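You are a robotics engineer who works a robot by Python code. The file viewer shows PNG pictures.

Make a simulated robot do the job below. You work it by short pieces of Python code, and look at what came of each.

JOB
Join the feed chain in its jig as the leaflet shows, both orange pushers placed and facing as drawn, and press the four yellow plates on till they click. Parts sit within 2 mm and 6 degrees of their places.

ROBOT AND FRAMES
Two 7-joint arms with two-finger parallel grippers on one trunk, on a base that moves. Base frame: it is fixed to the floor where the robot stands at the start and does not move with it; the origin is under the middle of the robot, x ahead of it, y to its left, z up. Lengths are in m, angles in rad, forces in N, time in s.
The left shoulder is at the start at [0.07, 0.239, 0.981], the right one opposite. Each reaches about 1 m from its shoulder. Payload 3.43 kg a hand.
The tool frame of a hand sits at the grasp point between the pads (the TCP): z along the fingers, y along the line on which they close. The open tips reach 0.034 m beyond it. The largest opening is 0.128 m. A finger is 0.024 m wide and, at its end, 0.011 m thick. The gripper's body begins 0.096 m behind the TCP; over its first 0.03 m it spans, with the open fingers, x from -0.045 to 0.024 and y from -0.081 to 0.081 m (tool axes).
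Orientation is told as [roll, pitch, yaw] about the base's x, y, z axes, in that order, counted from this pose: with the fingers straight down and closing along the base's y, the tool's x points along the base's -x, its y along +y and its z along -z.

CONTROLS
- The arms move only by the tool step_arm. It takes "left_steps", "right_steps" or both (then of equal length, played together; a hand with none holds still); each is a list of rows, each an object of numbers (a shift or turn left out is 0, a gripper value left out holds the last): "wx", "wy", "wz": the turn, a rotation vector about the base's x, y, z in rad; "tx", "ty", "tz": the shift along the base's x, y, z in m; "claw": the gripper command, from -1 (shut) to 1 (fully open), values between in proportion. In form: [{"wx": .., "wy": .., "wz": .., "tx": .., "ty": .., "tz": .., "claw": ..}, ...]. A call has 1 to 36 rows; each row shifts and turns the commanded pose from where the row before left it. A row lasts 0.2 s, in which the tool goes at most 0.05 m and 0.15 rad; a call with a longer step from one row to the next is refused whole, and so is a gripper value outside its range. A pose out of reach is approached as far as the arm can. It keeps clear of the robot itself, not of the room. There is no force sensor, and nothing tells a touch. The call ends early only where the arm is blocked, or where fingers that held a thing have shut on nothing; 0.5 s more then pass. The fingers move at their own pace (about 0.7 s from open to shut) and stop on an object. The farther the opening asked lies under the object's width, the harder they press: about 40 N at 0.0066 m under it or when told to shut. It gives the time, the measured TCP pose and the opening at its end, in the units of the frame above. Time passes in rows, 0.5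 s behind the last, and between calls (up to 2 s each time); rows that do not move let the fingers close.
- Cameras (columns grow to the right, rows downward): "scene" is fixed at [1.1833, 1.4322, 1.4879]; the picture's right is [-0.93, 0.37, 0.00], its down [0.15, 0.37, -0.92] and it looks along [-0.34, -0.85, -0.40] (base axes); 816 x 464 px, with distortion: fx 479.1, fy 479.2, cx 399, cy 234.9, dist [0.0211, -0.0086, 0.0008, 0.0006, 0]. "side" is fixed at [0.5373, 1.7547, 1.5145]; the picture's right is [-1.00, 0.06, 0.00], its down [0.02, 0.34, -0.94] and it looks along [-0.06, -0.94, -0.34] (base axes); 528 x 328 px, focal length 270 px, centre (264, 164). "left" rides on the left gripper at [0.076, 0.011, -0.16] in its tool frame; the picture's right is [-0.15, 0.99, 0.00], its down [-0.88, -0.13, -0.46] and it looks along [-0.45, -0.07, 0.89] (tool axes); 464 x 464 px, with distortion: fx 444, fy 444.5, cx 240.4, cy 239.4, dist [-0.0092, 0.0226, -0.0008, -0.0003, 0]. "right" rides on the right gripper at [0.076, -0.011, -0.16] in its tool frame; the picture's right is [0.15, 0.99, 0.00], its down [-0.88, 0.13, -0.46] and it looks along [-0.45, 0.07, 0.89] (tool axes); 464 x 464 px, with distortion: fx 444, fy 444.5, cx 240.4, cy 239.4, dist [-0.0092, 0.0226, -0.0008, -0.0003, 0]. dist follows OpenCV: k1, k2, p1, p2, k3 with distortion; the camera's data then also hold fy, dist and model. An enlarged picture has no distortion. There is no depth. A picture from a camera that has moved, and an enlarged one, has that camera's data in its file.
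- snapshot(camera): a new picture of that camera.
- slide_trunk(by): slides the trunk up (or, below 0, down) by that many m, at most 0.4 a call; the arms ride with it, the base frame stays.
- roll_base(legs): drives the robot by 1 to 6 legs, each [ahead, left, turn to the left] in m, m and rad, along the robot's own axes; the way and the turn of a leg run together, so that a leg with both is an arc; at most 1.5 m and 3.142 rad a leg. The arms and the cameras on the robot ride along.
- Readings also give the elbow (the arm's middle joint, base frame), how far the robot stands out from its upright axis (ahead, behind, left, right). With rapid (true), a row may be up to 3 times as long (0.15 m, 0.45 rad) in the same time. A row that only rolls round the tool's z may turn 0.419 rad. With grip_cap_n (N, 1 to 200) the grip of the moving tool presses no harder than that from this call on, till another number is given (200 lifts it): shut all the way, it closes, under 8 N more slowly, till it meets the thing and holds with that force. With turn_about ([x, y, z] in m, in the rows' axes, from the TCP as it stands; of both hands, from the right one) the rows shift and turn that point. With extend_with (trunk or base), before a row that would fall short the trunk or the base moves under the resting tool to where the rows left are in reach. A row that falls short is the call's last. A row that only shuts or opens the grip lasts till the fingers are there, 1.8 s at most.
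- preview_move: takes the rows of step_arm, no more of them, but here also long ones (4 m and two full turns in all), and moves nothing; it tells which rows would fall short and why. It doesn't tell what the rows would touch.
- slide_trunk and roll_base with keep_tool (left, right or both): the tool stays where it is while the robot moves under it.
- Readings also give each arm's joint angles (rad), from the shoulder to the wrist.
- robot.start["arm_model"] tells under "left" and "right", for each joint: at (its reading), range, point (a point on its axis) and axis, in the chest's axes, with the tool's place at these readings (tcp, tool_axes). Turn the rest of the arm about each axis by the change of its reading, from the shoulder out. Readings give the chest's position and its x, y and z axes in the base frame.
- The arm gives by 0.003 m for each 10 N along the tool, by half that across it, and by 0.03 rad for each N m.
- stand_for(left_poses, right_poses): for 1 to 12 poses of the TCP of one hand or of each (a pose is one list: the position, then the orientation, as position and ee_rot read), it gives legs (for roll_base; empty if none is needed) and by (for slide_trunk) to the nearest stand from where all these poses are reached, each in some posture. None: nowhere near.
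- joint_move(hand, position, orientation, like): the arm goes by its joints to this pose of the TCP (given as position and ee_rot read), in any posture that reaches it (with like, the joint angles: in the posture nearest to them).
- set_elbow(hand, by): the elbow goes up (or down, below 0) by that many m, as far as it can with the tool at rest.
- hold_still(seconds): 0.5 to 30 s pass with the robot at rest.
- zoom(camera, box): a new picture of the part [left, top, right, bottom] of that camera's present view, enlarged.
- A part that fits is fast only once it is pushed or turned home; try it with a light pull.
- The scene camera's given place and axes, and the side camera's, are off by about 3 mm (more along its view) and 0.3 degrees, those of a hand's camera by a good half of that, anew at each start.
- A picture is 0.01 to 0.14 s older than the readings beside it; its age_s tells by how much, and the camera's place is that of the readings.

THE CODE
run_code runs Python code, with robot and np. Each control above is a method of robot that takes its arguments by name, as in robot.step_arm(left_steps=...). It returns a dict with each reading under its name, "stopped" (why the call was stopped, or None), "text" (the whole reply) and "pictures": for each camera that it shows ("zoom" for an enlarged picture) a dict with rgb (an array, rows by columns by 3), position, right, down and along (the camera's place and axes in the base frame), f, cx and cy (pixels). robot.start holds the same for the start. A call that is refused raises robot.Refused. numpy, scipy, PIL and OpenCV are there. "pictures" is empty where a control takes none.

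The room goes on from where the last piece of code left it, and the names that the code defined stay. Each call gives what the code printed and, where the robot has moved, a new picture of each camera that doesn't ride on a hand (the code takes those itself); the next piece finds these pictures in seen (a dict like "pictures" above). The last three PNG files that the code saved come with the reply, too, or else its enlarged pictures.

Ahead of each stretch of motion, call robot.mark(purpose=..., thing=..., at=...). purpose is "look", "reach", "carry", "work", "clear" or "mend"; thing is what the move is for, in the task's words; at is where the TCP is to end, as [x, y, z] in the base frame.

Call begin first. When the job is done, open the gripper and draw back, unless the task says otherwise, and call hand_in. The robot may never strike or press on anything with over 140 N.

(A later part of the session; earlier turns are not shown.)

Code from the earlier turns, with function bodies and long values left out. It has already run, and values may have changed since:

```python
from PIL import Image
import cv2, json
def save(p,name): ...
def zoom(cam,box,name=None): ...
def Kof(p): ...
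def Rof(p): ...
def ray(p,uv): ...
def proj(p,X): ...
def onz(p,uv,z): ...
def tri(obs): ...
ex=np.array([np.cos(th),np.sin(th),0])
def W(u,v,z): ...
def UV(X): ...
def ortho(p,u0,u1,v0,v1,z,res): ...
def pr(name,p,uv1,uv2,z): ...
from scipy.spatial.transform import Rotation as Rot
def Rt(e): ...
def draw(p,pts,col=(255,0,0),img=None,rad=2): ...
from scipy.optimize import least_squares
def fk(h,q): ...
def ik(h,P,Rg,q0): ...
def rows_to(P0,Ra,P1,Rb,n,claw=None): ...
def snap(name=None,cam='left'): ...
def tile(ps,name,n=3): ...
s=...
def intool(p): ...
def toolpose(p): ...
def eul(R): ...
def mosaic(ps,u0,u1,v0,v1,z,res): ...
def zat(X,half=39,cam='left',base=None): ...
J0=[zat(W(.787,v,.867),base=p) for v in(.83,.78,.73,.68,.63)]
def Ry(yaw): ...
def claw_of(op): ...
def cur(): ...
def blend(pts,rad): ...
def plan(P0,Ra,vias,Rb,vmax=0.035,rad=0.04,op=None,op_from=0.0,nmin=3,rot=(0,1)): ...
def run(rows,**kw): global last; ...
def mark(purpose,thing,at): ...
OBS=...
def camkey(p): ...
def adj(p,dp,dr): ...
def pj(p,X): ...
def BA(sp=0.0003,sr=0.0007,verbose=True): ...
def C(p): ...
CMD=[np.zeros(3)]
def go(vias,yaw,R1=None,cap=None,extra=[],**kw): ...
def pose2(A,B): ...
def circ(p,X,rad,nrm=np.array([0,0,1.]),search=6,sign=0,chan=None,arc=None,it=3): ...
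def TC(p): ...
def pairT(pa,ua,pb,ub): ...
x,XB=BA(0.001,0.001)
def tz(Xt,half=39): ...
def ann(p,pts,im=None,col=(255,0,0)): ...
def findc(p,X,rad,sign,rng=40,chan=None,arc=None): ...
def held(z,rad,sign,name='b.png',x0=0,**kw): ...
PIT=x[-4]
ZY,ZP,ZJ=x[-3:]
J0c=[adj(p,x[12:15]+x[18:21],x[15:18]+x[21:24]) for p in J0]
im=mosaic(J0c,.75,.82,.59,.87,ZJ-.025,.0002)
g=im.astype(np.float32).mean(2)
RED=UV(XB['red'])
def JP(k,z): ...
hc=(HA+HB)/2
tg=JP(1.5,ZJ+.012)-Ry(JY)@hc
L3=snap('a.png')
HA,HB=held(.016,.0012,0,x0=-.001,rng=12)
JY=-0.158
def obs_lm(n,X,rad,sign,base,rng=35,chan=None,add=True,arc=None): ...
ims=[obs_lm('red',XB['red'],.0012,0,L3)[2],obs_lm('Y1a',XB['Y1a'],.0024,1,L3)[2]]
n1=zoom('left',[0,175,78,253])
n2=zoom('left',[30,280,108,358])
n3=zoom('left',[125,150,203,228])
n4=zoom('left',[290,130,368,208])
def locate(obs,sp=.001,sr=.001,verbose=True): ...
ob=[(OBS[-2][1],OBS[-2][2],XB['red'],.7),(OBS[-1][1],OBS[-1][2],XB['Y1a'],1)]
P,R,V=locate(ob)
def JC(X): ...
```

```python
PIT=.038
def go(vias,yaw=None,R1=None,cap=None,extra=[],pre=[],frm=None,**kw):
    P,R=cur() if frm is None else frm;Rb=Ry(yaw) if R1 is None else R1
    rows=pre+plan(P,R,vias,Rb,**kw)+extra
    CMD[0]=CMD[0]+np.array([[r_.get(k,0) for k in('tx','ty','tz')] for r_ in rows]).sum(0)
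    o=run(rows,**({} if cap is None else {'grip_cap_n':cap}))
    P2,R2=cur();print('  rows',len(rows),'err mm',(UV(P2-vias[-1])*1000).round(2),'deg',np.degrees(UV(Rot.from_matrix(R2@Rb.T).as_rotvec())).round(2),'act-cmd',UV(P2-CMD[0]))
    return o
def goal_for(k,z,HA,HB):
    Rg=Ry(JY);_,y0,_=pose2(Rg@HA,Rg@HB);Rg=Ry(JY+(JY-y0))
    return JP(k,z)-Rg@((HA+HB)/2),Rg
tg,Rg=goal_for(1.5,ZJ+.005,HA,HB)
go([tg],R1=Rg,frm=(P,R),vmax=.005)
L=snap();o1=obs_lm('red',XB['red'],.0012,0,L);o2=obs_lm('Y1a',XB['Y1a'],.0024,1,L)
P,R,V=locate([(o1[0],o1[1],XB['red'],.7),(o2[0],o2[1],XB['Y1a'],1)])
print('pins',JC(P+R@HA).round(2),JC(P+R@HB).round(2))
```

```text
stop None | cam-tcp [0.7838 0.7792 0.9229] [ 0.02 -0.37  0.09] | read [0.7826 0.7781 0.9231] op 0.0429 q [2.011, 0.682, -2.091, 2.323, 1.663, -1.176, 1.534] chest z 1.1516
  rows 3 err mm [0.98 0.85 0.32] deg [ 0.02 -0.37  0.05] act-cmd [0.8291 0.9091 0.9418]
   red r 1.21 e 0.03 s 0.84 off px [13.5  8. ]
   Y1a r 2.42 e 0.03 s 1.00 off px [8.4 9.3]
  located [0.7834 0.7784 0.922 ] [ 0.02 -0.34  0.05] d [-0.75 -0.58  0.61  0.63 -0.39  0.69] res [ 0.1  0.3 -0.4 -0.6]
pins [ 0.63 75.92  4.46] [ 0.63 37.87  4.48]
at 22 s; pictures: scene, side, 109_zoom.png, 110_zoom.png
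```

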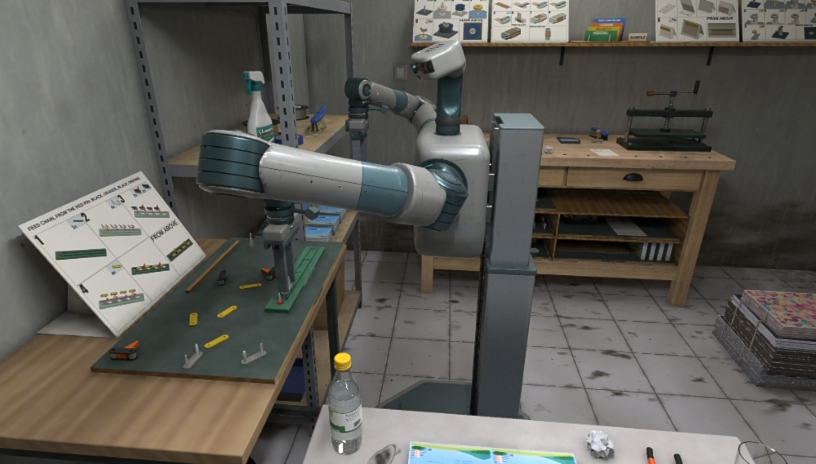

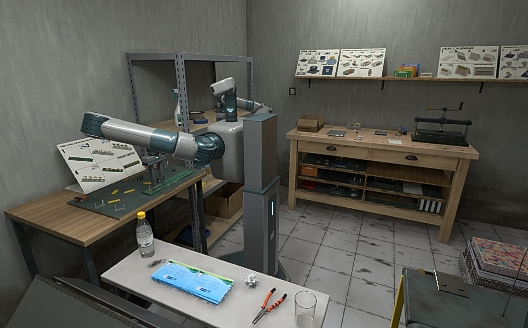

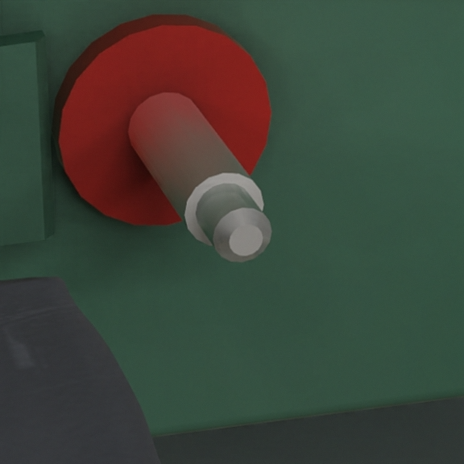

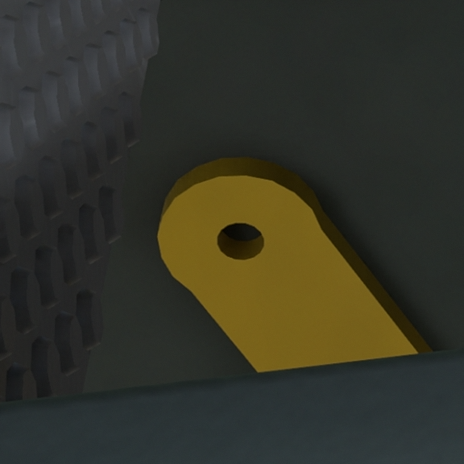

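```python
def soft(R,Rg,k=0.5): return Rot.from_rotvec(Rot.from_matrix(Rg@R.T).as_rotvec()*np.array([k,k,1])).as_matrix()@R
tg,Rg=goal_for(1.5,ZJ-.0003,HA,HB)
go([tg+[0,0,.002],tg],R1=soft(R,Rg),frm=(P,R),vmax=.003)
L=snap();o1=obs_lm('red',XB['red'],.0012,0,L);o2=obs_lm('Y1a',XB['Y1a'],.0024,1,L)
P,R,V=locate([(o1[0],o1[1],XB['red'],.7),(o2[0],o2[1],XB['Y1a'],1)])
HA,HB=held(.0155,.0012,0,x0=-.001,rng=15)
print('pins',JC(P+R@HA).round(2),JC(P+R@HB).round(2))
sj=zoom('scene',[255,275,315,312],'a.png')
```

```text
stop None | cam-tcp [0.7824 0.7783 0.9178] [-0.04 -0.38  0.12] | read [0.7818 0.778  0.92  ] op 0.0429 q [2.005, 0.682, -2.094, 2.327, 1.651, -1.175, 1.543] chest z 1.1517
  rows 3 err mm [-0.42 -0.02  0.53] deg [-0.06 -0.21  0.08] act-cmd [0.8282 0.9083 0.9415]
   red r 1.20 e 0.03 s 0.86 off px [-8.2 -4.6]
   Y1a r 2.40 e 0.01 s 1.00 off px [-2.4 -3.6]
  located [0.7825 0.7787 0.9185] [-0.03 -0.36  0.08] d [ 0.43  0.38 -0.56  0.28 -0.2   0.66] res [ 0.2  0.2 -0.4 -0.4]
  r 1.20 e 0.01 s 0.86  r 1.21 e 0.01 s 0.80
  in tool mm [-0.98 -0.01 15.17] yaw -0.18
pins [-0.33 75.63  1.14] [-0.37 37.63  1.12]
at 23 s; pictures: scene, side, b.png, a.png
```

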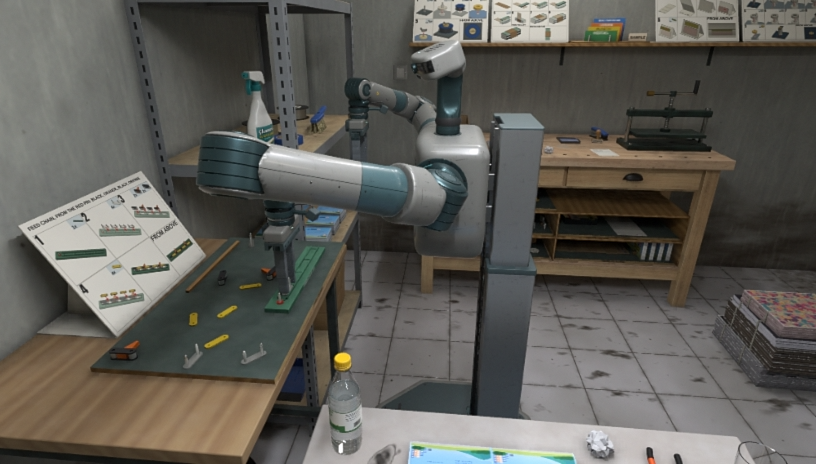

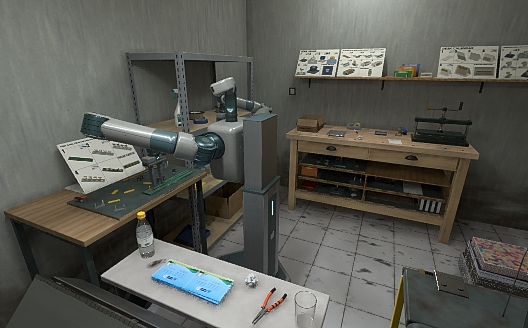

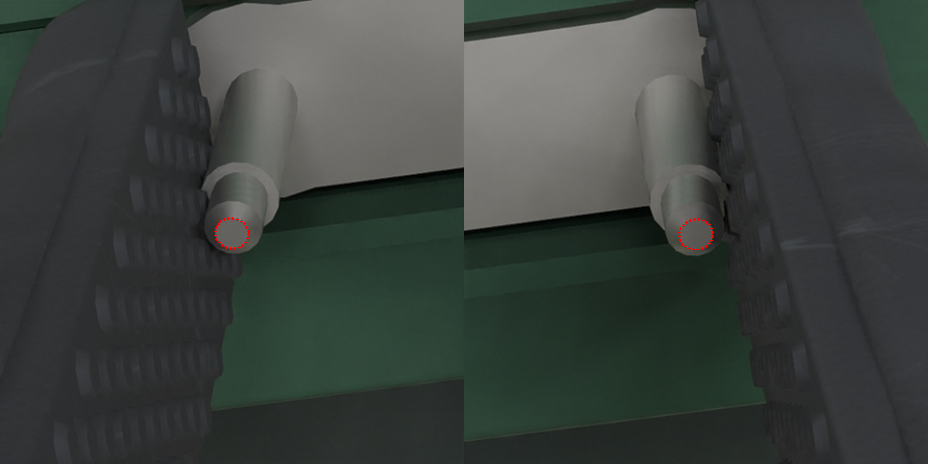

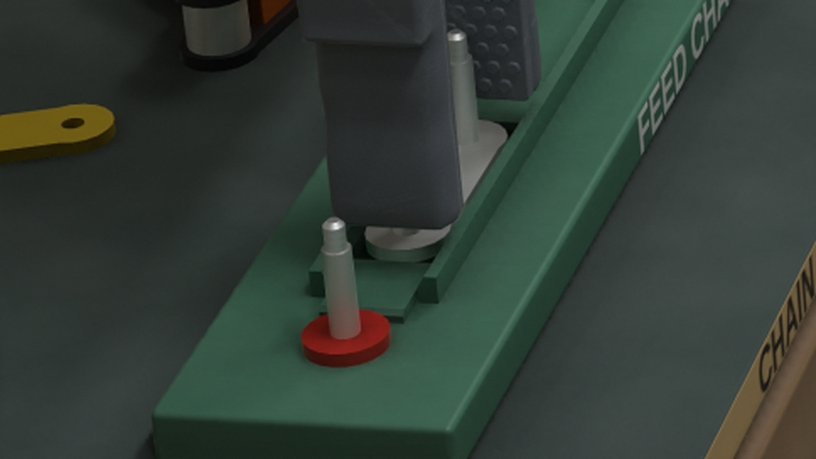

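```python
off=proj(C(sj),XB['red'])-np.array([333.3,220.5]);print(off)
cp=V(L);X,rs=tri([(C(sj),np.array([456.5,32.5])+off),(cp,proj(cp,P+R@HA))]);print(JC(X),rs)
q1=zoom('left',[170,150,248,228]);q2=zoom('left',[240,135,318,213])
def outline(ca,cb,r_):
    d=(cb-ca)/np.linalg.norm(cb-ca);n=np.cross([0,0,1.],d);t=np.linspace(0,2*np.pi,24,endpoint=False)
    E=r_*(np.cos(t)[:,None]*d+np.sin(t)[:,None]*n);return np.r_[ca+E,cb+E]
ol=outline(JP(1,ZJ-.025),JP(2,ZJ-.025),.0087)
def gam(im,g=0.6): return (255*(np.asarray(im)/255.)**g).astype(np.uint8)
tile([gam(draw(V(q),ol,rad=1.2)) for q in(q1,q2)],'a.png',2)
sj2=zoom('scene',[270,283,302,303]);q=C(sj2);q['cx']-=off[0]*q['f']/sj['f'];q['cy']-=off[1]*q['f']/sj['f']
Image.fromarray(draw(q,np.r_[ol,outline(JP(0,ZJ-.025),JP(1,ZJ-.025),.0087)],rad=1)).save('b.png')
```

```text
[-0.3129 -0.2375]
[-0.6085 75.5979  1.3641] [np.float64(0.00015294914101323992), np.float64(0.00015294914101351173)]
at 23 s; pictures: a.png, b.png
```

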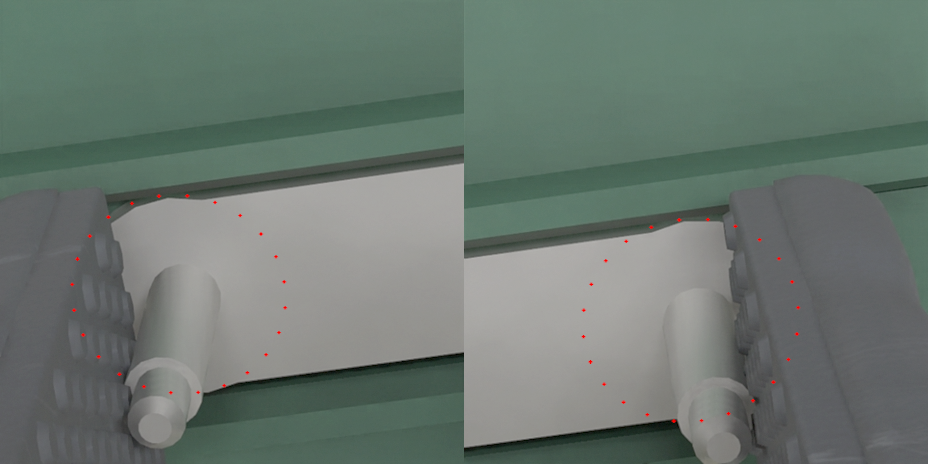

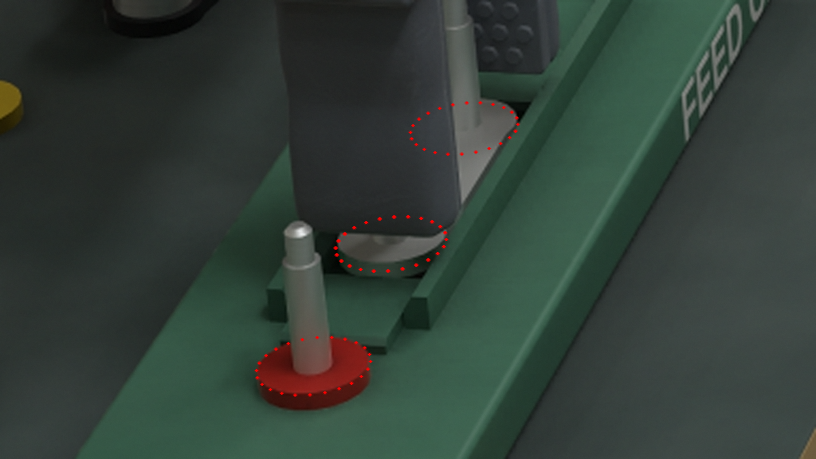

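```python
def row(du=0,dv=0,dz=0,op=None,yaw=0):
    d=W(du,dv,dz);r_=dict(tx=float(d[0]),ty=float(d[1]),tz=float(d[2]),wz=float(np.radians(yaw)))
    if op is not None:r_['claw']=claw_of(op)
    return r_
def runc(rows,**kw):
    CMD[0]=CMD[0]+np.array([[r_.get(k,0) for k in('tx','ty','tz')] for r_ in rows]).sum(0);return run(rows,**kw)
runc([row(.0004,-.0005,-.0003)])
mark('clear','first grey pin link',tg)
runc([row(op=.062)])
L=snap();o1=obs_lm('red',XB['red'],.0012,0,L);o2=obs_lm('Y1a',XB['Y1a'],.0024,1,L)
P,R,V=locate([(o1[0],o1[1],XB['red'],.7),(o2[0],o2[1],XB['Y1a'],1)])
HA,HB=held(.0155,.0012,0,x0=-.001,rng=15)
print('pins',JC(P+R@HA).round(2),JC(P+R@HB).round(2))
sj=zoom('scene',[255,275,315,312],'a.png')
```

```text
stop None | cam-tcp [0.7835 0.7775 0.918 ] [ 0.06 -0.32  0.04] | read [0.7819 0.7776 0.9182] op 0.0429 q [2.002, 0.679, -2.094, 2.327, 1.649, -1.173, 1.545] chest z 1.1516
stop None | cam-tcp [0.7832 0.7779 0.918 ] [ 0.11 -0.25  0.06] | read [0.7814 0.7777 0.9181] op 0.0618 q [2.0, 0.679, -2.094, 2.325, 1.649, -1.173, 1.545] chest z 1.1517
   red r 1.21 e 0.01 s 0.88 off px [ 2.9 17.1]
   Y1a r 2.42 e 0.02 s 1.00 off px [ 0.  14.1]
  located [0.7823 0.778  0.917 ] [ 0.11 -0.22  0.05] d [-0.05 -1.19  0.51  0.39  0.    0.07] res [-0.   0.   0.  -0.2]
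  r 1.21 e 0.01 s 0.88  r 1.21 e 0.02 s 0.80
  in tool mm [-1.15  0.07 14.75] yaw 0.09
pins [-0.31 76.24  0.03] [-0.51 38.24  0.1 ]
at 24 s; pictures: scene, side, b.png, a.png
```

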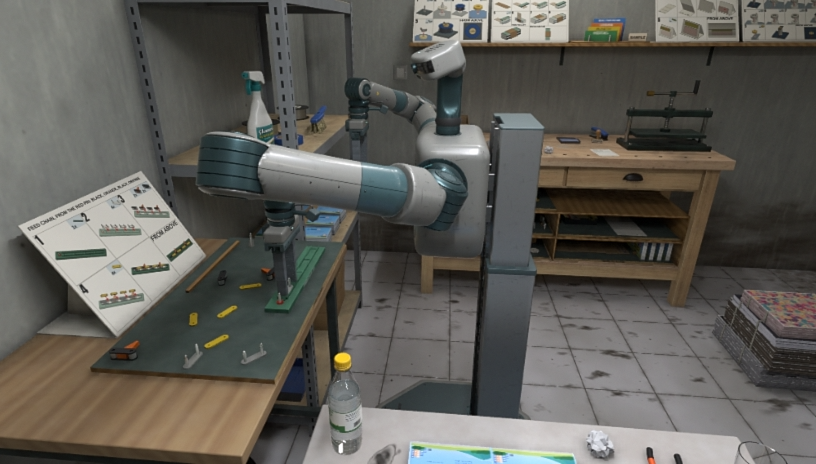

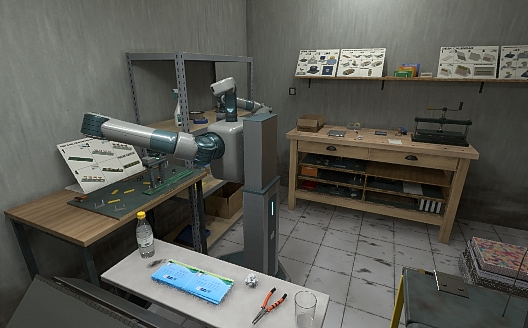

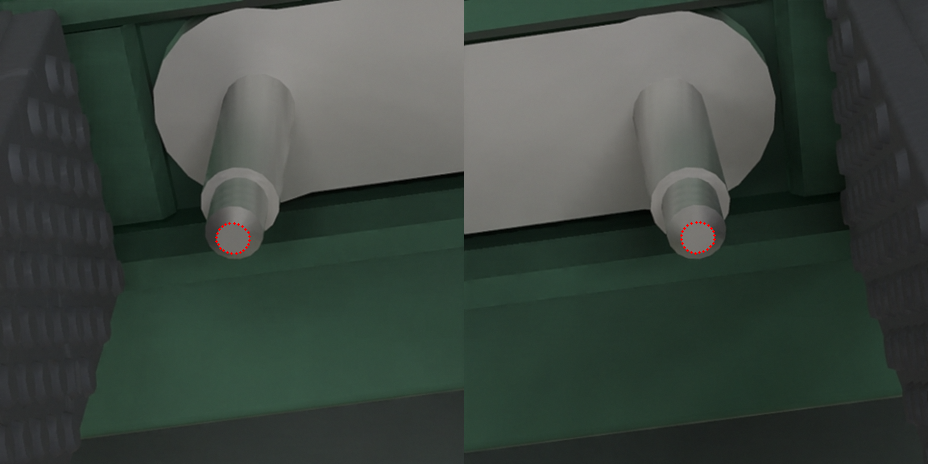

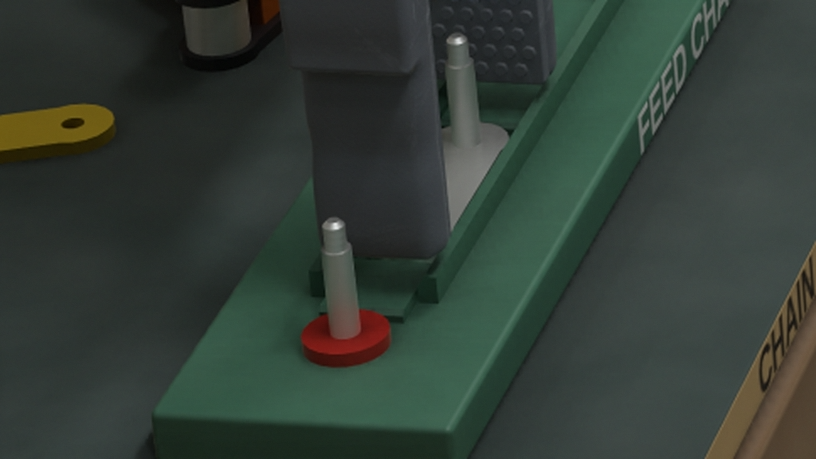

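```python
LM={0:XB['red'],1:P+R@HB,2:P+R@HA}
for k in(1,2):LM[k][2]=ZJ
def approach(name,A,B,ztip,op,zclear=.925,yaw=None,side=np.zeros(3)):
    c,yw,_=pose2(A,B);yw=yw if yaw is None else yaw;P,R=cur();tg=W(c[0],c[1],ztip+.034)+side;zc=max(zclear+.034,tg[2]+.01)
    mark('reach',name,tg)
    go([np.r_[P[:2],zc],np.r_[tg[:2],zc],tg],yw,rad=.03,op=op,op_from=.3,rot=(.12,.9))
    return snap('a.png')
def seepair(A,B,rad,sign,L,rng=45,chan=None,name='b.png',arc=None):
    oa=obs_lm('a',A,rad,sign,L,rng=rng,add=False,chan=chan,arc=arc);ob=obs_lm('b',B,rad,sign,L,rng=rng,add=False,chan=chan,arc=arc)
    o_=C(L)['position'];A2=onz(C(oa[0]),oa[1],A[2]);B2=onz(C(ob[0]),ob[1],B[2]);k=PIT/np.linalg.norm(A2-B2)
    A2=o_+(A2-o_)*k;B2=o_+(B2-o_)*k;tile([gam(oa[2]),gam(ob[2])],name,2);print('  pose',pose2(A2,B2),'expected z',round(A[2],4));return A2,B2
L=approach('second grey pin link',XB['P2a'],XB['P2b'],ZP+.008,.064,zclear=.93)
A,B=seepair(XB['P2a'],XB['P2b'],.0012,0,L)
```

```text
stop None | cam-tcp [0.7728 1.0341 0.9332] [  0.16   0.09 -40.52] | read [0.7718 1.0346 0.9322] op 0.0647 q [2.107, 1.368, -2.119, 2.211, 1.639, -1.492, 0.105] chest z 1.1505
  rows 13 err mm [-0.83 -0.52  1.16] deg [ 0.18 -0.04  0.11] act-cmd [0.8278 0.9079 0.9431]
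   a r 1.21 e 0.04 s 0.85 off px [-1.6 18. ]
   b r 1.22 e 0.02 s 0.90 off px [-0.8 14.9]
  pose (array([0.7741, 1.0339, 0.8915]), np.float64(-40.22169629056759), np.float64(0.03799999999999986)) expected z 0.89
at 28 s; pictures: scene, side, a.png, b.png
```

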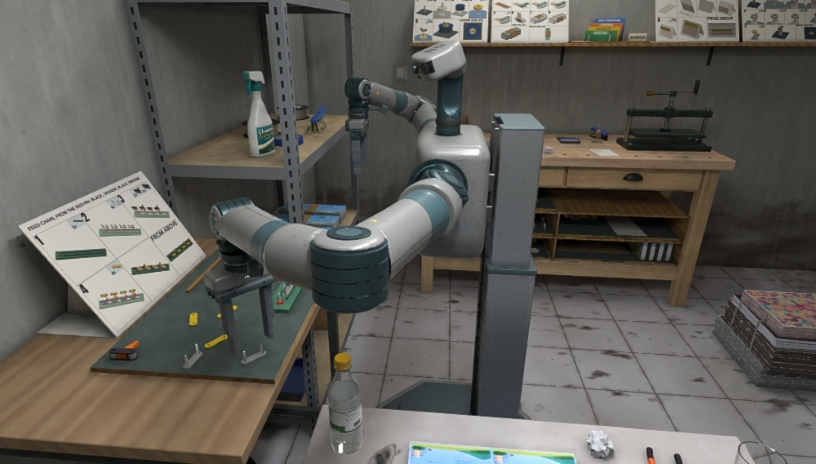

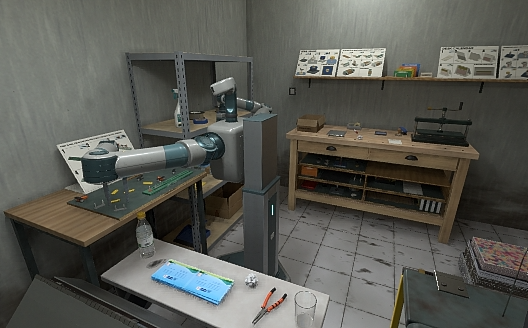

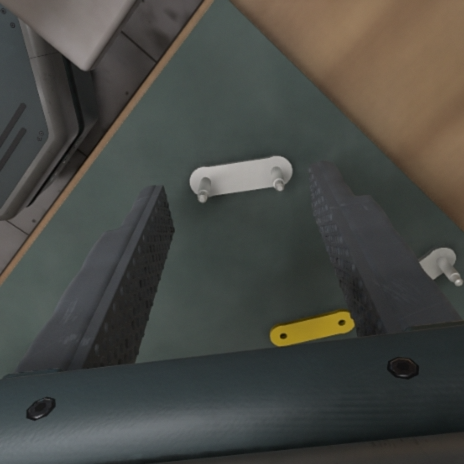

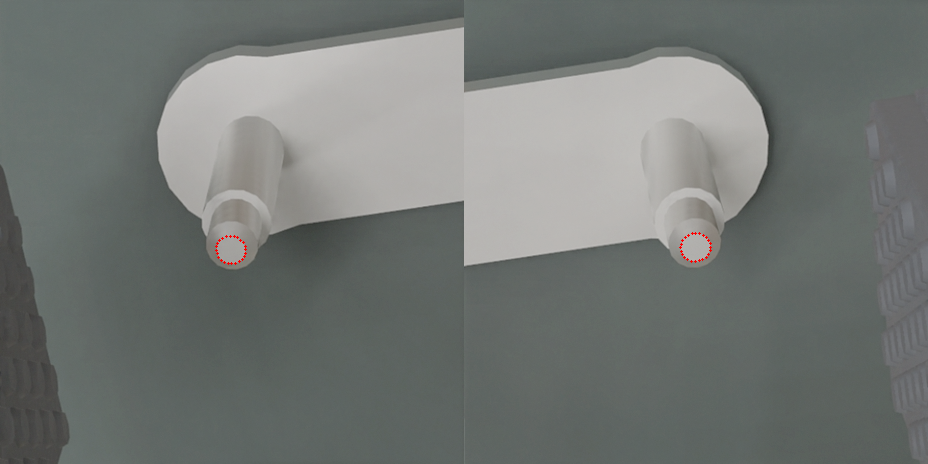

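```python
def grab(name,A,B,ztool,cap=15,xoff=0,yaw=None):
    c,yw,_=pose2(A,B);yw=yw if yaw is None else yaw;P,R=cur();Rg=Ry(yw);tg=W(*c)-Rg@np.array([xoff,0,ztool])
    mark('reach',name,tg)
    return go([tg+[0,0,(P[2]-tg[2])*.55],tg],R1=soft(R,Rg),vmax=.012,cap=cap,extra=[{'claw':-1}])
def carry(name,k,z,HA,HB,zlift,via=None):
    tg,Rg=goal_for(k,z,HA,HB);P,R=cur();mark('carry',name,tg)
    zc=max(P[2]+zlift,tg[2]+.008)
    go([np.r_[P[:2],zc]]+([] if via is None else via)+[np.r_[tg[:2],zc],tg],R1=Rg,rad=.03,rot=(.12,.85))
    return snap('a.png')
def loc_pins(ks,L,extra=[]):
    ob=list(extra);ims=[]
    for k in ks:
        o_=obs_lm(k,LM[k],.0012,0,L,add=False,rng=40);ob.append((o_[0],o_[1],LM[k],.7));ims.append(gam(o_[2]))
    tile(ims,'c.png',len(ims));return locate(ob)
o=grab('second grey pin link',A,B,.0165)
assert 0.041<o['left_opening']<0.045
HA,HB=held(.016,.0012,0,rng=28)
L=carry('second grey pin link',3.5,ZJ+.008,HA,HB,.062)
HA,HB=held(.016,.0012,0,rng=28)
P,R,V=loc_pins([1,2],L)
print('pins',JC(P+R@HA).round(2),JC(P+R@HB).round(2))
```

```text
stop None | cam-tcp [0.7745 1.0353 0.9067] [ -0.07   0.3  -40.56] | read [0.7737 1.0345 0.9076] op 0.0426 q [2.046, 1.361, -2.131, 2.206, 1.592, -1.44, 0.108] chest z 1.1505
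  rows 5 err mm [ 0.45  1.4  -1.27] deg [ 0.05  0.29 -0.34] act-cmd [0.8283 0.9093 0.9419]
  r 1.19 e 0.97 s 0.69  r 1.21 e 0.01 s 0.88
  in tool mm [ 3.4  -0.28  7.7 ] yaw 2.39
stop None | cam-tcp [0.7869 0.7001 0.9209] [ 0.19  0.08 -2.22] | read [0.7858 0.7021 0.9218] op 0.0426 q [1.955, 0.483, -2.009, 2.244, 1.693, -1.171, 1.621] chest z 1.1506
  rows 18 err mm [-0.27 -2.29  2.98] deg [0.2  0.08 0.33] act-cmd [0.828  0.907  0.9448]
  r 1.30 e 0.87 s 0.62  r 1.06 e 1.14 s 0.68
  in tool mm [6.97 1.29 2.34] yaw 1.85
code25:14: RuntimeWarning: divide by zero encountered in divide
  off=ss[d.argmax(1)];A=np.c_[N,L];w0=np.sqrt(np.clip(d.max(1)/np.median(d.max(1)),0.05,1));w=w0
code25:14: RuntimeWarning: invalid value encountered in divide
  off=ss[d.argmax(1)];A=np.c_[N,L];w0=np.sqrt(np.clip(d.max(1)/np.median(d.max(1)),0.05,1));w=w0
Traceback (most recent call last):
  File "code35", line 14, in loc_pins
    o_=obs_lm(k,LM[k],.0012,0,L,add=False,rng=40);ob.append((o_[0],o_[1],LM[k],.7));ims.append(gam(o_[2]))
  File "code28", line 4, in obs_lm
    p=zat(X,base=C(base));c_,rd,e,pts,sc_=findc(C(p),X,rad,sign,rng=rng,chan=chan,arc=arc)
                                          ~~~~~^^^^^^^^^^^^^^^^^^^^^^^^^^^^^^^^^^^^^^^^^^^
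  File "code26", line 22, in findc
    return circ(p,onz(p,(gx[i],gy[i]),X[2]),rad,search=3,sign=sign,chan=chan,arc=arc)+(S.max()/len(E),)
           ~~~~^^^^^^^^^^^^^^^^^^^^^^^^^^^^^^^^^^^^^^^^^^^^^^^^^^^^^^^^^^^^^^^^^^^^^^
  File "code25", line 16, in circ
    s_=np.linalg.lstsq(A*w[:,None],off*w,rcond=None)[0];e=off-A@s_;w=w0/np.sqrt(1+(e/.5)**2)
       ~~~~~~~~~~~~~~~^^^^^^^^^^^^^^^^^^^^^^^^^^^^^^
numpy.linalg.LinAlgError: SVD did not converge in Linear Least Squares
at 35 s; pictures: scene, side, a.png, b.png
```

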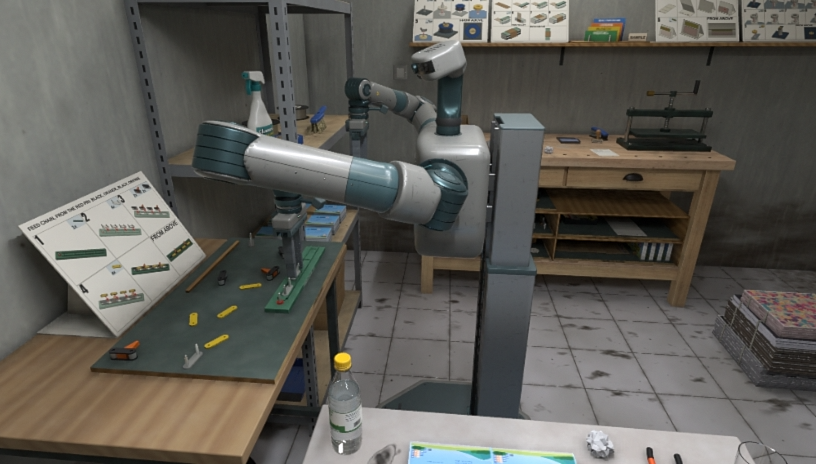

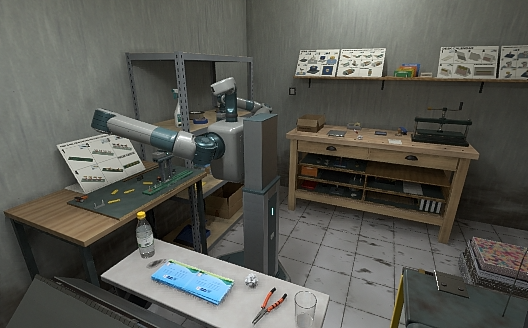

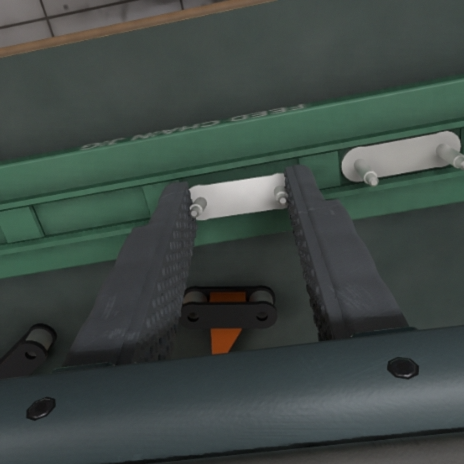

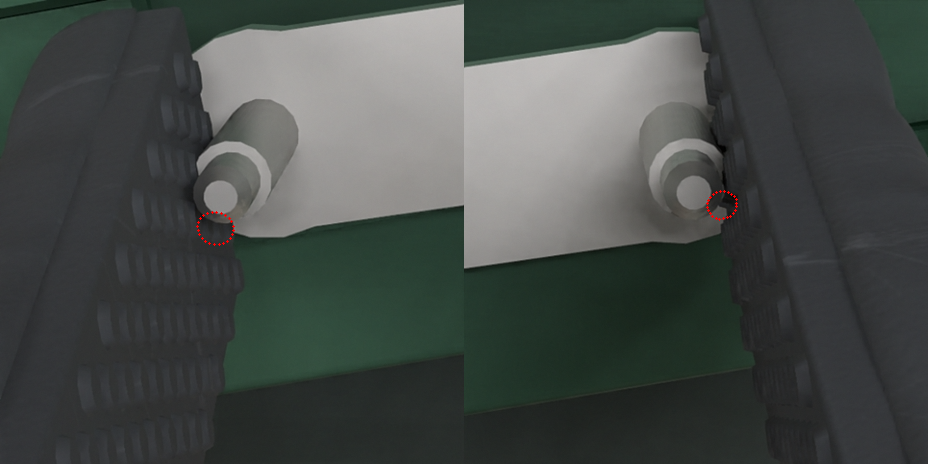

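```python
def tipfind(p,X,rng=50,sign=0,rad=.0012,chan=None,arc=None,ncand=12,tol=.06):
    """several candidates; keep the one whose fitted circle is roundest and of the right size"""
    img=np.asarray(p['rgb']).astype(np.float32);g=img.mean(2) if chan is None else img@np.float32(chan);g=np.log(np.maximum(cv2.GaussianBlur(g,(0,0),1.0),0)+10)
    t=np.linspace(0,2*np.pi,36,endpoint=False);c=proj(p,X);E=proj(p,X+rad*np.c_[np.cos(t),np.sin(t),0*t])-c
    if arc is not None:E=E[arc(E)]
    N=E/np.linalg.norm(E,axis=1)[:,None]
    Gx=cv2.Sobel(g,cv2.CV_32F,1,0)/8;Gy=cv2.Sobel(g,cv2.CV_32F,0,1)/8;M=np.hypot(Gx,Gy)+.004;Gx/=M;Gy/=M
    gx,gy=np.meshgrid(np.arange(-rng,rng+1)+c[0],np.arange(-rng,rng+1)+c[1]);S=0
    for e,n in zip(E,N):
        sm=lambda I:cv2.remap(I,(gx+e[0]).astype(np.float32),(gy+e[1]).astype(np.float32),cv2.INTER_LINEAR)
        d=sm(Gx)*n[0]+sm(Gy)*n[1];S=S+(np.abs(d) if sign==0 else np.maximum(d*sign,0))**4
    S=(S/len(E)).astype(np.float32);best=None
    for j in range(ncand):
        i=np.unravel_index(S.argmax(),S.shape);s0=float(S[i]);cv2.circle(S,(int(i[1]),int(i[0])),4,0,-1)
        try:
            with np.errstate(all='ignore'):r_=circ(p,onz(p,(gx[i],gy[i]),X[2]),rad,search=3,sign=sign,chan=chan,arc=arc)
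        except Exception:continue
        cost=r_[2]+abs(r_[1]/rad-1)*3-s0*.5
        if best is None or cost<best[0]:best=(cost,r_+(s0,))
    return best[1]
def findc(p,X,rad,sign,rng=40,chan=None,arc=None):
    r_=tipfind(p,X,rng,sign,rad,chan,arc)
    if r_[2]>.35 or abs(r_[1]/rad-1)>.07:
        Image.fromarray(gam(ann(p,r_[3]))).save('fail.png');raise RuntimeError('circle not found r=%.2f e=%.2f'%(r_[1]*1000,r_[2]))
    return r_
L=snap()
HA,HB=held(.016,.0012,0,rng=60)
P,R,V=loc_pins([2],L)
print('tips',JC(P+R@HA).round(2),JC(P+R@HB).round(2))
pa=tz(np.array([0,-.019,.016]));pb=tz(np.array([0,.019,.016]))
def down_axis(tl_): 
    d=(HB-HA)/PIT;z=np.array([0,0,1.]);return Rot.from_rotvec(d*tl_).apply(z)
s=least_squares(lambda t:np.r_[proj(TC(pa),HA+.025*down_axis(t[0]))-(266,131),proj(TC(pb),HB+.025*down_axis(t[0]))-(209,134)],[0.]);print(np.degrees(s.x),s.fun)
dn=down_axis(s.x[0]);print('base bottom',JC(P+R@(HA+.028*dn)).round(2),JC(P+R@(HB+.028*dn)).round(2))
sj=zoom('scene',[265,258,325,295],'a.png')
```

```text
Traceback (most recent call last):
  File "code36", line 28, in <module>
    HA,HB=held(.016,.0012,0,rng=60)
          ~~~~^^^^^^^^^^^^^^^^^^^^^
  File "code26", line 26, in held
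    X=np.array([x0,s*PIT/2,z]);p=tz(X);c_,rd,e,pts,sc_=findc(TC(p),X,rad,sign,**kw);ps.append(p);cs.append(c_);ims.append(ann(p,pts));print('  r %.2f e %.2f s %.2f'%(rd*1000,e,sc_),end='')
                                                       ~~~~~^^^^^^^^^^^^^^^^^^^^^^^
  File "code36", line 25, in findc
    Image.fromarray(gam(ann(p,r_[3]))).save('fail.png');raise RuntimeError('circle not found r=%.2f e=%.2f'%(r_[1]*1000,r_[2]))
                                                        ^^^^^^^^^^^^^^^^^^^^^^^^^^^^^^^^^^^^^^^^^^^^^^^^^^^^^^^^^^^^^^^^^^^^^^^
RuntimeError: circle not found r=1.26 e=0.45
at 35 s; pictures: fail.png
```

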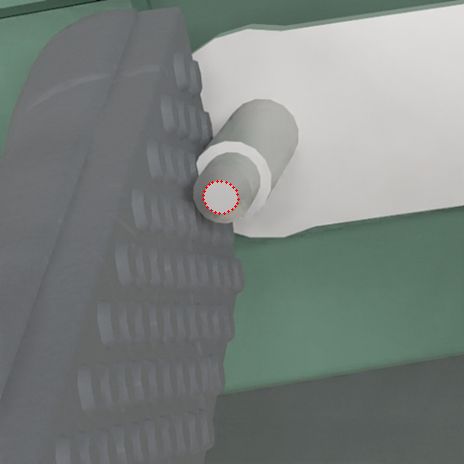

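```python
TOL=[.6,.08]
def findc(p,X,rad,sign,rng=40,chan=None,arc=None):
    r_=tipfind(p,X,rng,sign,rad,chan,arc)
    if r_[2]>TOL[0] or abs(r_[1]/rad-1)>TOL[1]:
        Image.fromarray(gam(ann(p,r_[3]))).save('fail.png');raise RuntimeError('circle not found r=%.2f e=%.2f'%(r_[1]*1000,r_[2]))
    return r_
HA,HB=held(.016,.0012,0,rng=60)
P,R,V=loc_pins([2],L)
print('tips',JC(P+R@HA).round(2),JC(P+R@HB).round(2))
pa=tz(np.array([0,-.019,.016]));pb=tz(np.array([0,.019,.016]))
def down_axis(tl_): 
    d=(HB-HA)/PIT;z=np.array([0,0,1.]);return Rot.from_rotvec(d*tl_).apply(z)
s=least_squares(lambda t:np.r_[proj(TC(pa),HA+.025*down_axis(t[0]))-(266,131),proj(TC(pb),HB+.025*down_axis(t[0]))-(209,134)],[0.]);print(np.degrees(s.x),s.fun)
dn=down_axis(s.x[0]);print('base bottom',JC(P+R@(HA+.028*dn)).round(2),JC(P+R@(HB+.028*dn)).round(2))
sj=zoom('scene',[265,258,325,295],'a.png')
```

```text
r 1.26 e 0.47 s 0.82  r 1.26 e 0.26 s 0.78
  in tool mm [ 3.82  0.06 13.94] yaw 0.33
   2 r 1.22 e 0.01 s 0.76 off px [-4.1 15.6]
  located [0.7859 0.7006 0.9205] [ 0.2   0.1  -2.21] d [ 0.22 -1.04 -0.2   0.2   0.05 -0.05] res [ 0.  -0.1]
tips [ -2.25 153.48   4.39] [ -1.1  115.5    4.52]
[-11.6752] [-5.7043  0.2368  0.3699  0.7135]
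base bottom [  3.38 153.56 -23.04] [  4.52 115.57 -22.91]
at 35 s; pictures: b.png, c.png, a.png
```

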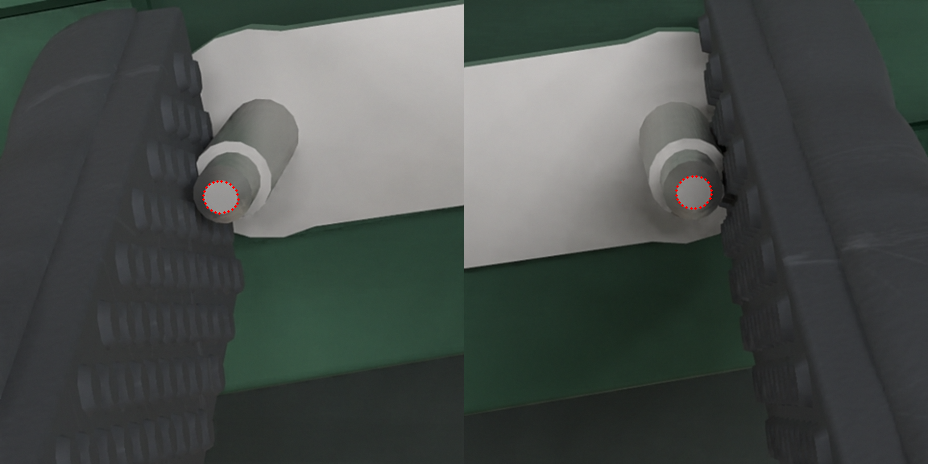

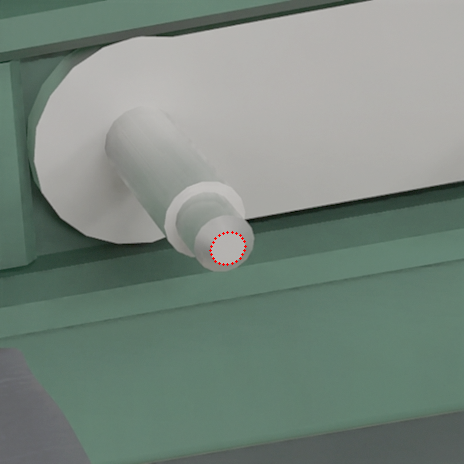

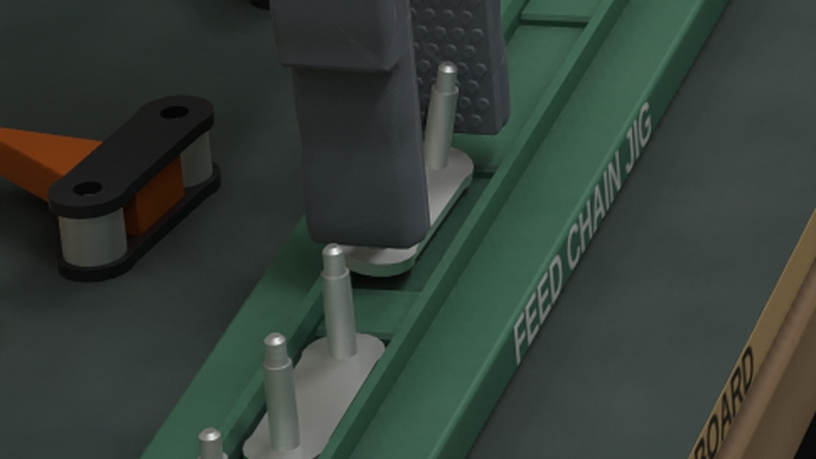

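```python
def frame(d,dn):
    d=d/np.linalg.norm(d);dn=dn-d*(d@dn);dn/=np.linalg.norm(dn);return np.c_[np.cross(d,dn),d,dn]
def goal_full(k,z,HA,HB,dn):
    Rg=frame(JP(0,0)-JP(1,0),np.array([0,0,-1.]))@frame(HB-HA,dn).T
    return JP(k,z)-Rg@((HA+HB)/2),Rg
dn=down_axis(np.radians(-10.7))
tg,Rg=goal_full(3.5,ZJ+.007,HA,HB,dn);print(UV(tg),eul(Rg))
mark('mend','second grey pin link',tg)
# the command lies about 2.5 mm under the hand, which rests on the rail
Pc=P+W(0.0003,.0012,-.0025)
go([Pc+[0,0,.005],tg],R1=Rg,frm=(Pc,R),vmax=.003,rot=(.25,1))
L=snap('a.png')
HA,HB=held(.014,.0012,0,rng=30,x0=.0038)
P,R,V=loc_pins([2],L)
print('tips',JC(P+R@HA).round(2),JC(P+R@HB).round(2))
```

```text
[0.7901 0.7022 0.9221] [-0.063  10.6998 -0.4972]
stop None | cam-tcp [0.7905 0.7028 0.921 ] [-0.37 10.43 -0.64] | read [0.7889 0.703  0.9225] op 0.0426 q [1.908, 0.499, -1.979, 2.11, 1.899, -1.227, 1.449] chest z 1.1511
  rows 4 err mm [ 0.43  0.57 -1.19] deg [-0.31 -0.27 -0.08] act-cmd [0.8277 0.9092 0.9409]
  r 1.24 e 0.38 s 0.81  r 1.24 e 0.29 s 0.83
  in tool mm [ 3.98  0.04 13.8 ] yaw 0.38
   2 r 1.21 e 0.01 s 0.86 off px [-0.1 -5.6]
  located [0.7909 0.7027 0.921 ] [-0.37 10.42 -0.64] d [ 0.02  0.38  0.04 -0.07  0.    0.02] res [0. 0.]
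tips [  0.73 151.54   6.12] [  0.76 113.54   5.92]
at 37 s; pictures: scene, side, a.png, b.png, c.png
```

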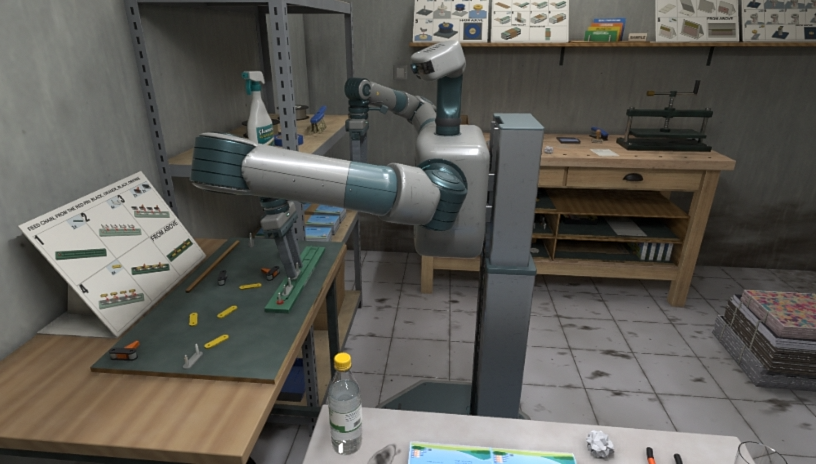

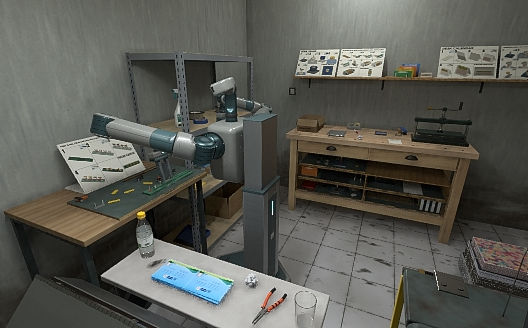

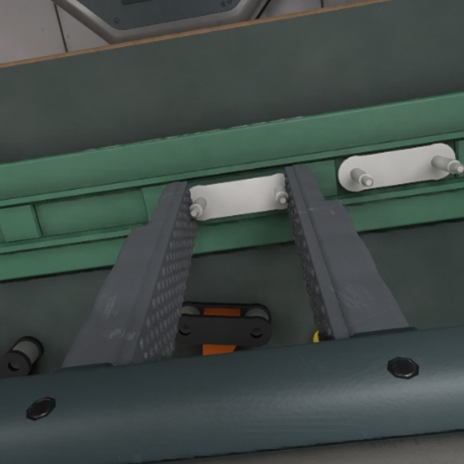

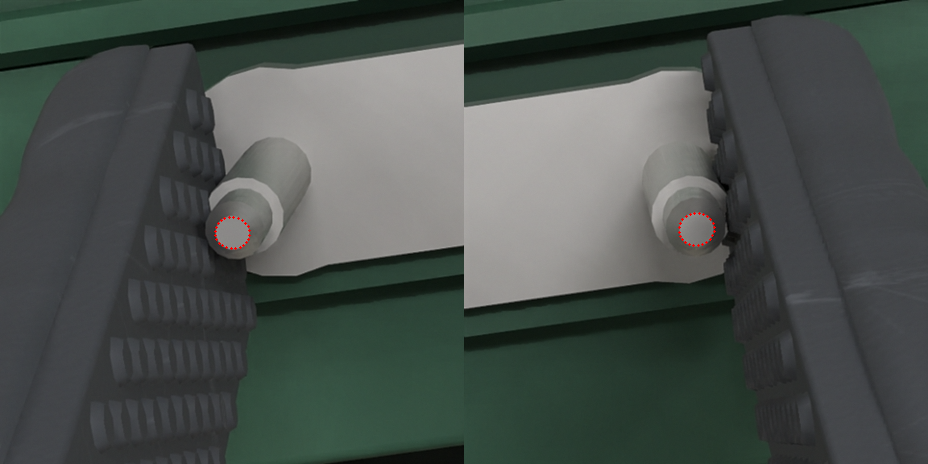

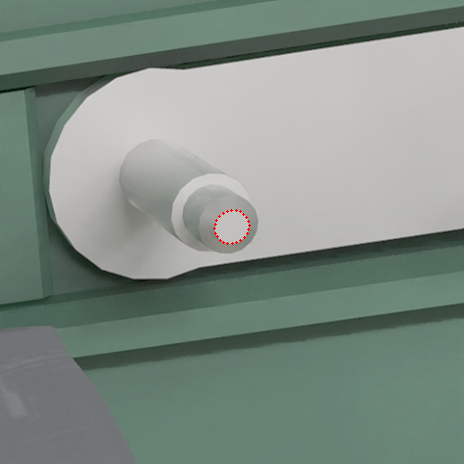

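```python
P,R,V=loc_pins([1,2],L)
pa=tz(np.array([.0038,-.019,.014]));pb=tz(np.array([.0038,.019,.014]))
def tilt_fit(pa,pb,HA,HB,t0):
    d=(HB-HA)/PIT;ax=lambda t:Rot.from_rotvec(d*t).apply([0,0,1.]);cs=[];ims=[]
    for p,H,sg in((pa,HA,1),(pb,HB,-1)):
        c_,rd,e,pts=circ(TC(p),H+.025*ax(t0),.0029,nrm=ax(t0),search=7,sign=1,arc=lambda E:(E[:,1]<0)|((E[:,0]*sg>0)&(E[:,1]<10)));cs.append(c_);ims.append(ann(p,pts));print('  base r %.2f e %.2f'%(rd*1000,e))
    s=least_squares(lambda t:np.r_[proj(TC(pa),HA+.025*ax(t[0]))-cs[0],proj(TC(pb),HB+.025*ax(t[0]))-cs[1]],[t0]);print('  tilt',np.degrees(s.x),s.fun);return ax(s.x[0]),ims
dn,ims=tilt_fit(pa,pb,HA,HB,np.radians(-11.7));tile(ims,'b.png',2)
print('tips',JC(P+R@HA).round(2),JC(P+R@HB).round(2));print('base bottom',JC(P+R@(HA+.028*dn)).round(2),JC(P+R@(HB+.028*dn)).round(2))
def blocks(ks,L,V,name='a.png'):
    ims=[]
    for k in ks:
        q=zat(JP(k,ZJ-.025),base=V(L));ims.append(gam(draw(V(q),[JP(k+s*9/38,ZJ-.025)+ex*t*.0086 for s in(-1,1) for t in(-1,1)],rad=1.2)))
    tile(ims,name,len(ims))
blocks([4.5,6.5],L,V)
```

```text
1 r 1.21 e 0.05 s 0.82 off px [ 0.4 -5. ]
   2 r 1.21 e 0.01 s 0.86 off px [-0.1 -5.6]
  located [0.7909 0.7028 0.921 ] [-0.38 10.42 -0.62] d [ 0.04  0.37  0.12 -0.09  0.02 -0.28] res [-0.1 -0.4  0.1  0.4]
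  base r 2.94 e 0.21
  base r 3.04 e 0.46
  tilt [-12.9273] [-0.9659  0.9807 -2.358  -0.4897]
tips [  0.75 151.52   6.05] [  0.76 113.52   5.85]
base bottom [  1.97 151.67 -21.93] [  1.99 113.67 -22.13]
at 37 s; pictures: c.png, b.png, a.png
```

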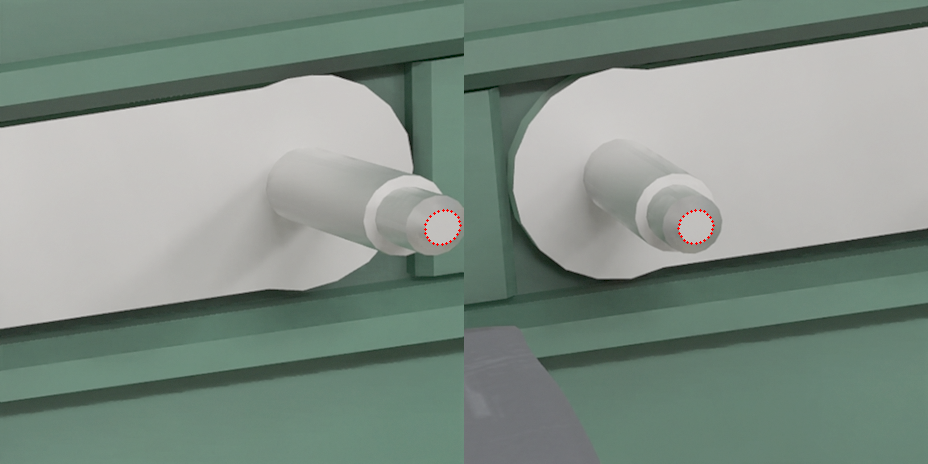

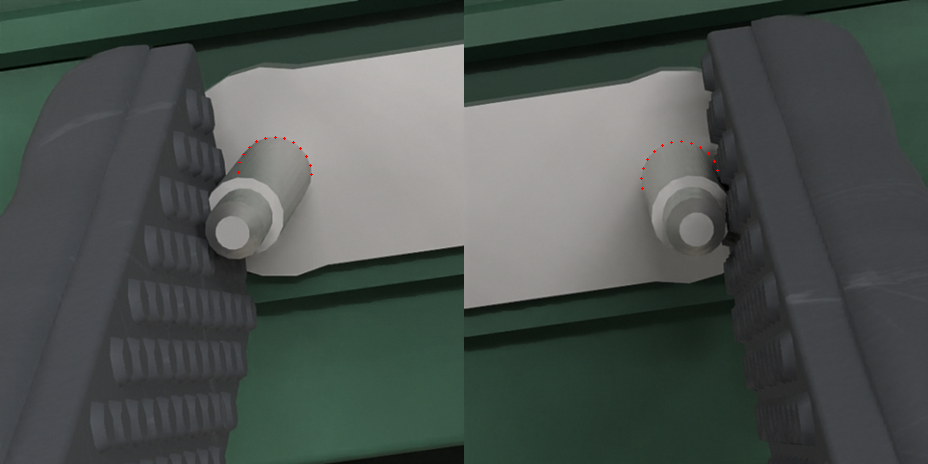

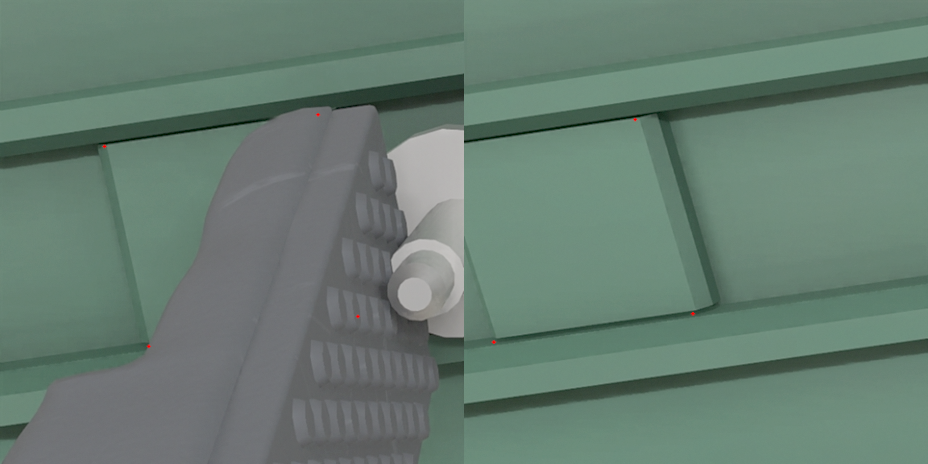

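```python
mark('carry','second grey pin link',P+W(-.002,0,-.005))
runc([row(-.0014,-.0001,-.0002),row(-.0008,-.0001,-.0012),row(0,0,-.002),row(0,0,-.0018)])
L=snap();HA,HB=held(.014,.0012,0,rng=40,x0=.0038);P,R,V=loc_pins([2],L)
pa=tz(np.array([.0038,-.019,.014]));pb=tz(np.array([.0038,.019,.014]));dn,ims=tilt_fit(pa,pb,HA,HB,np.radians(-12.9))
print('tips',JC(P+R@HA).round(2),JC(P+R@HB).round(2));bb=JC(P+R@((HA+HB)/2+.028*dn));print('base bottom',bb)
if abs(bb[0])<1.0 and bb[2]<-26:
    mark('clear','second grey pin link',P)
    runc([row(op=.058)])
    L=snap();P,R,V=loc_pins([2],L)
    def pins_at(ks,L,V,name='b.png'):
        out=[];ims=[]
        for k in ks:
            X=LM.get(k,JP(k,ZJ));q=zat(X,base=V(L));c_,rd,e,pts,s0=findc(V(q),X,.0012,0,rng=35);out.append(onz(V(q),c_,ZJ));ims.append(gam(ann(q,pts)));print('  pin',k,(JC(out[-1])-[0,38*k,0]).round(2),'r %.3f e %.2f'%(rd*1000,e))
        tile(ims,name,len(ims));return out
    A,B=pins_at([3,4],L,V);print(np.linalg.norm(A-B))
sj=zoom('scene',[265,258,325,295],'a.png')
```

```text
stop None | cam-tcp [0.7894 0.7022 0.9164] [-0.4  10.23 -0.62] | read [0.7884 0.7016 0.9174] op 0.0426 q [1.901, 0.497, -1.984, 2.119, 1.885, -1.218, 1.461] chest z 1.1511
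  r 1.24 e 0.28 s 0.82  r 1.24 e 0.30 s 0.83
  in tool mm [ 3.97  0.04 13.81] yaw 0.37
   2 r 1.21 e 0.01 s 0.86 off px [-0.8 15. ]
  located [0.7884 0.7024 0.9162] [-0.39 10.24 -0.62] d [ 0.02 -1.   -0.12  0.19  0.01 -0.05] res [ 0. -0.]
  base r 2.95 e 0.23
  base r 3.03 e 0.43
  tilt [-12.9257] [-0.8454  0.8199 -2.2582 -0.3659]
tips [ -1.69 151.91   1.29] [ -1.67 113.91   1.08]
base bottom [ -0.3741 133.0652 -26.7839]
stop None | cam-tcp [0.7894 0.7021 0.9166] [-0.34 10.28 -0.61] | read [0.7884 0.7015 0.9176] op 0.0577 q [1.901, 0.497, -1.984, 2.117, 1.887, -1.22, 1.459] chest z 1.1511
   2 r 1.21 e 0.04 s 0.86 off px [-2.3 15.8]
  located [0.7883 0.7024 0.9164] [-0.34 10.29 -0.61] d [ 0.11 -1.05 -0.15  0.2   0.03 -0.06] res [ 0.  -0.1]
  pin 3 [-0.34 -0.1   0.  ] r 1.210 e 0.02
  pin 4 [-0.34 -0.02  0.  ] r 1.208 e 0.02
0.038071127470888616
at 39 s; pictures: scene, side, c.png, b.png, a.png
```

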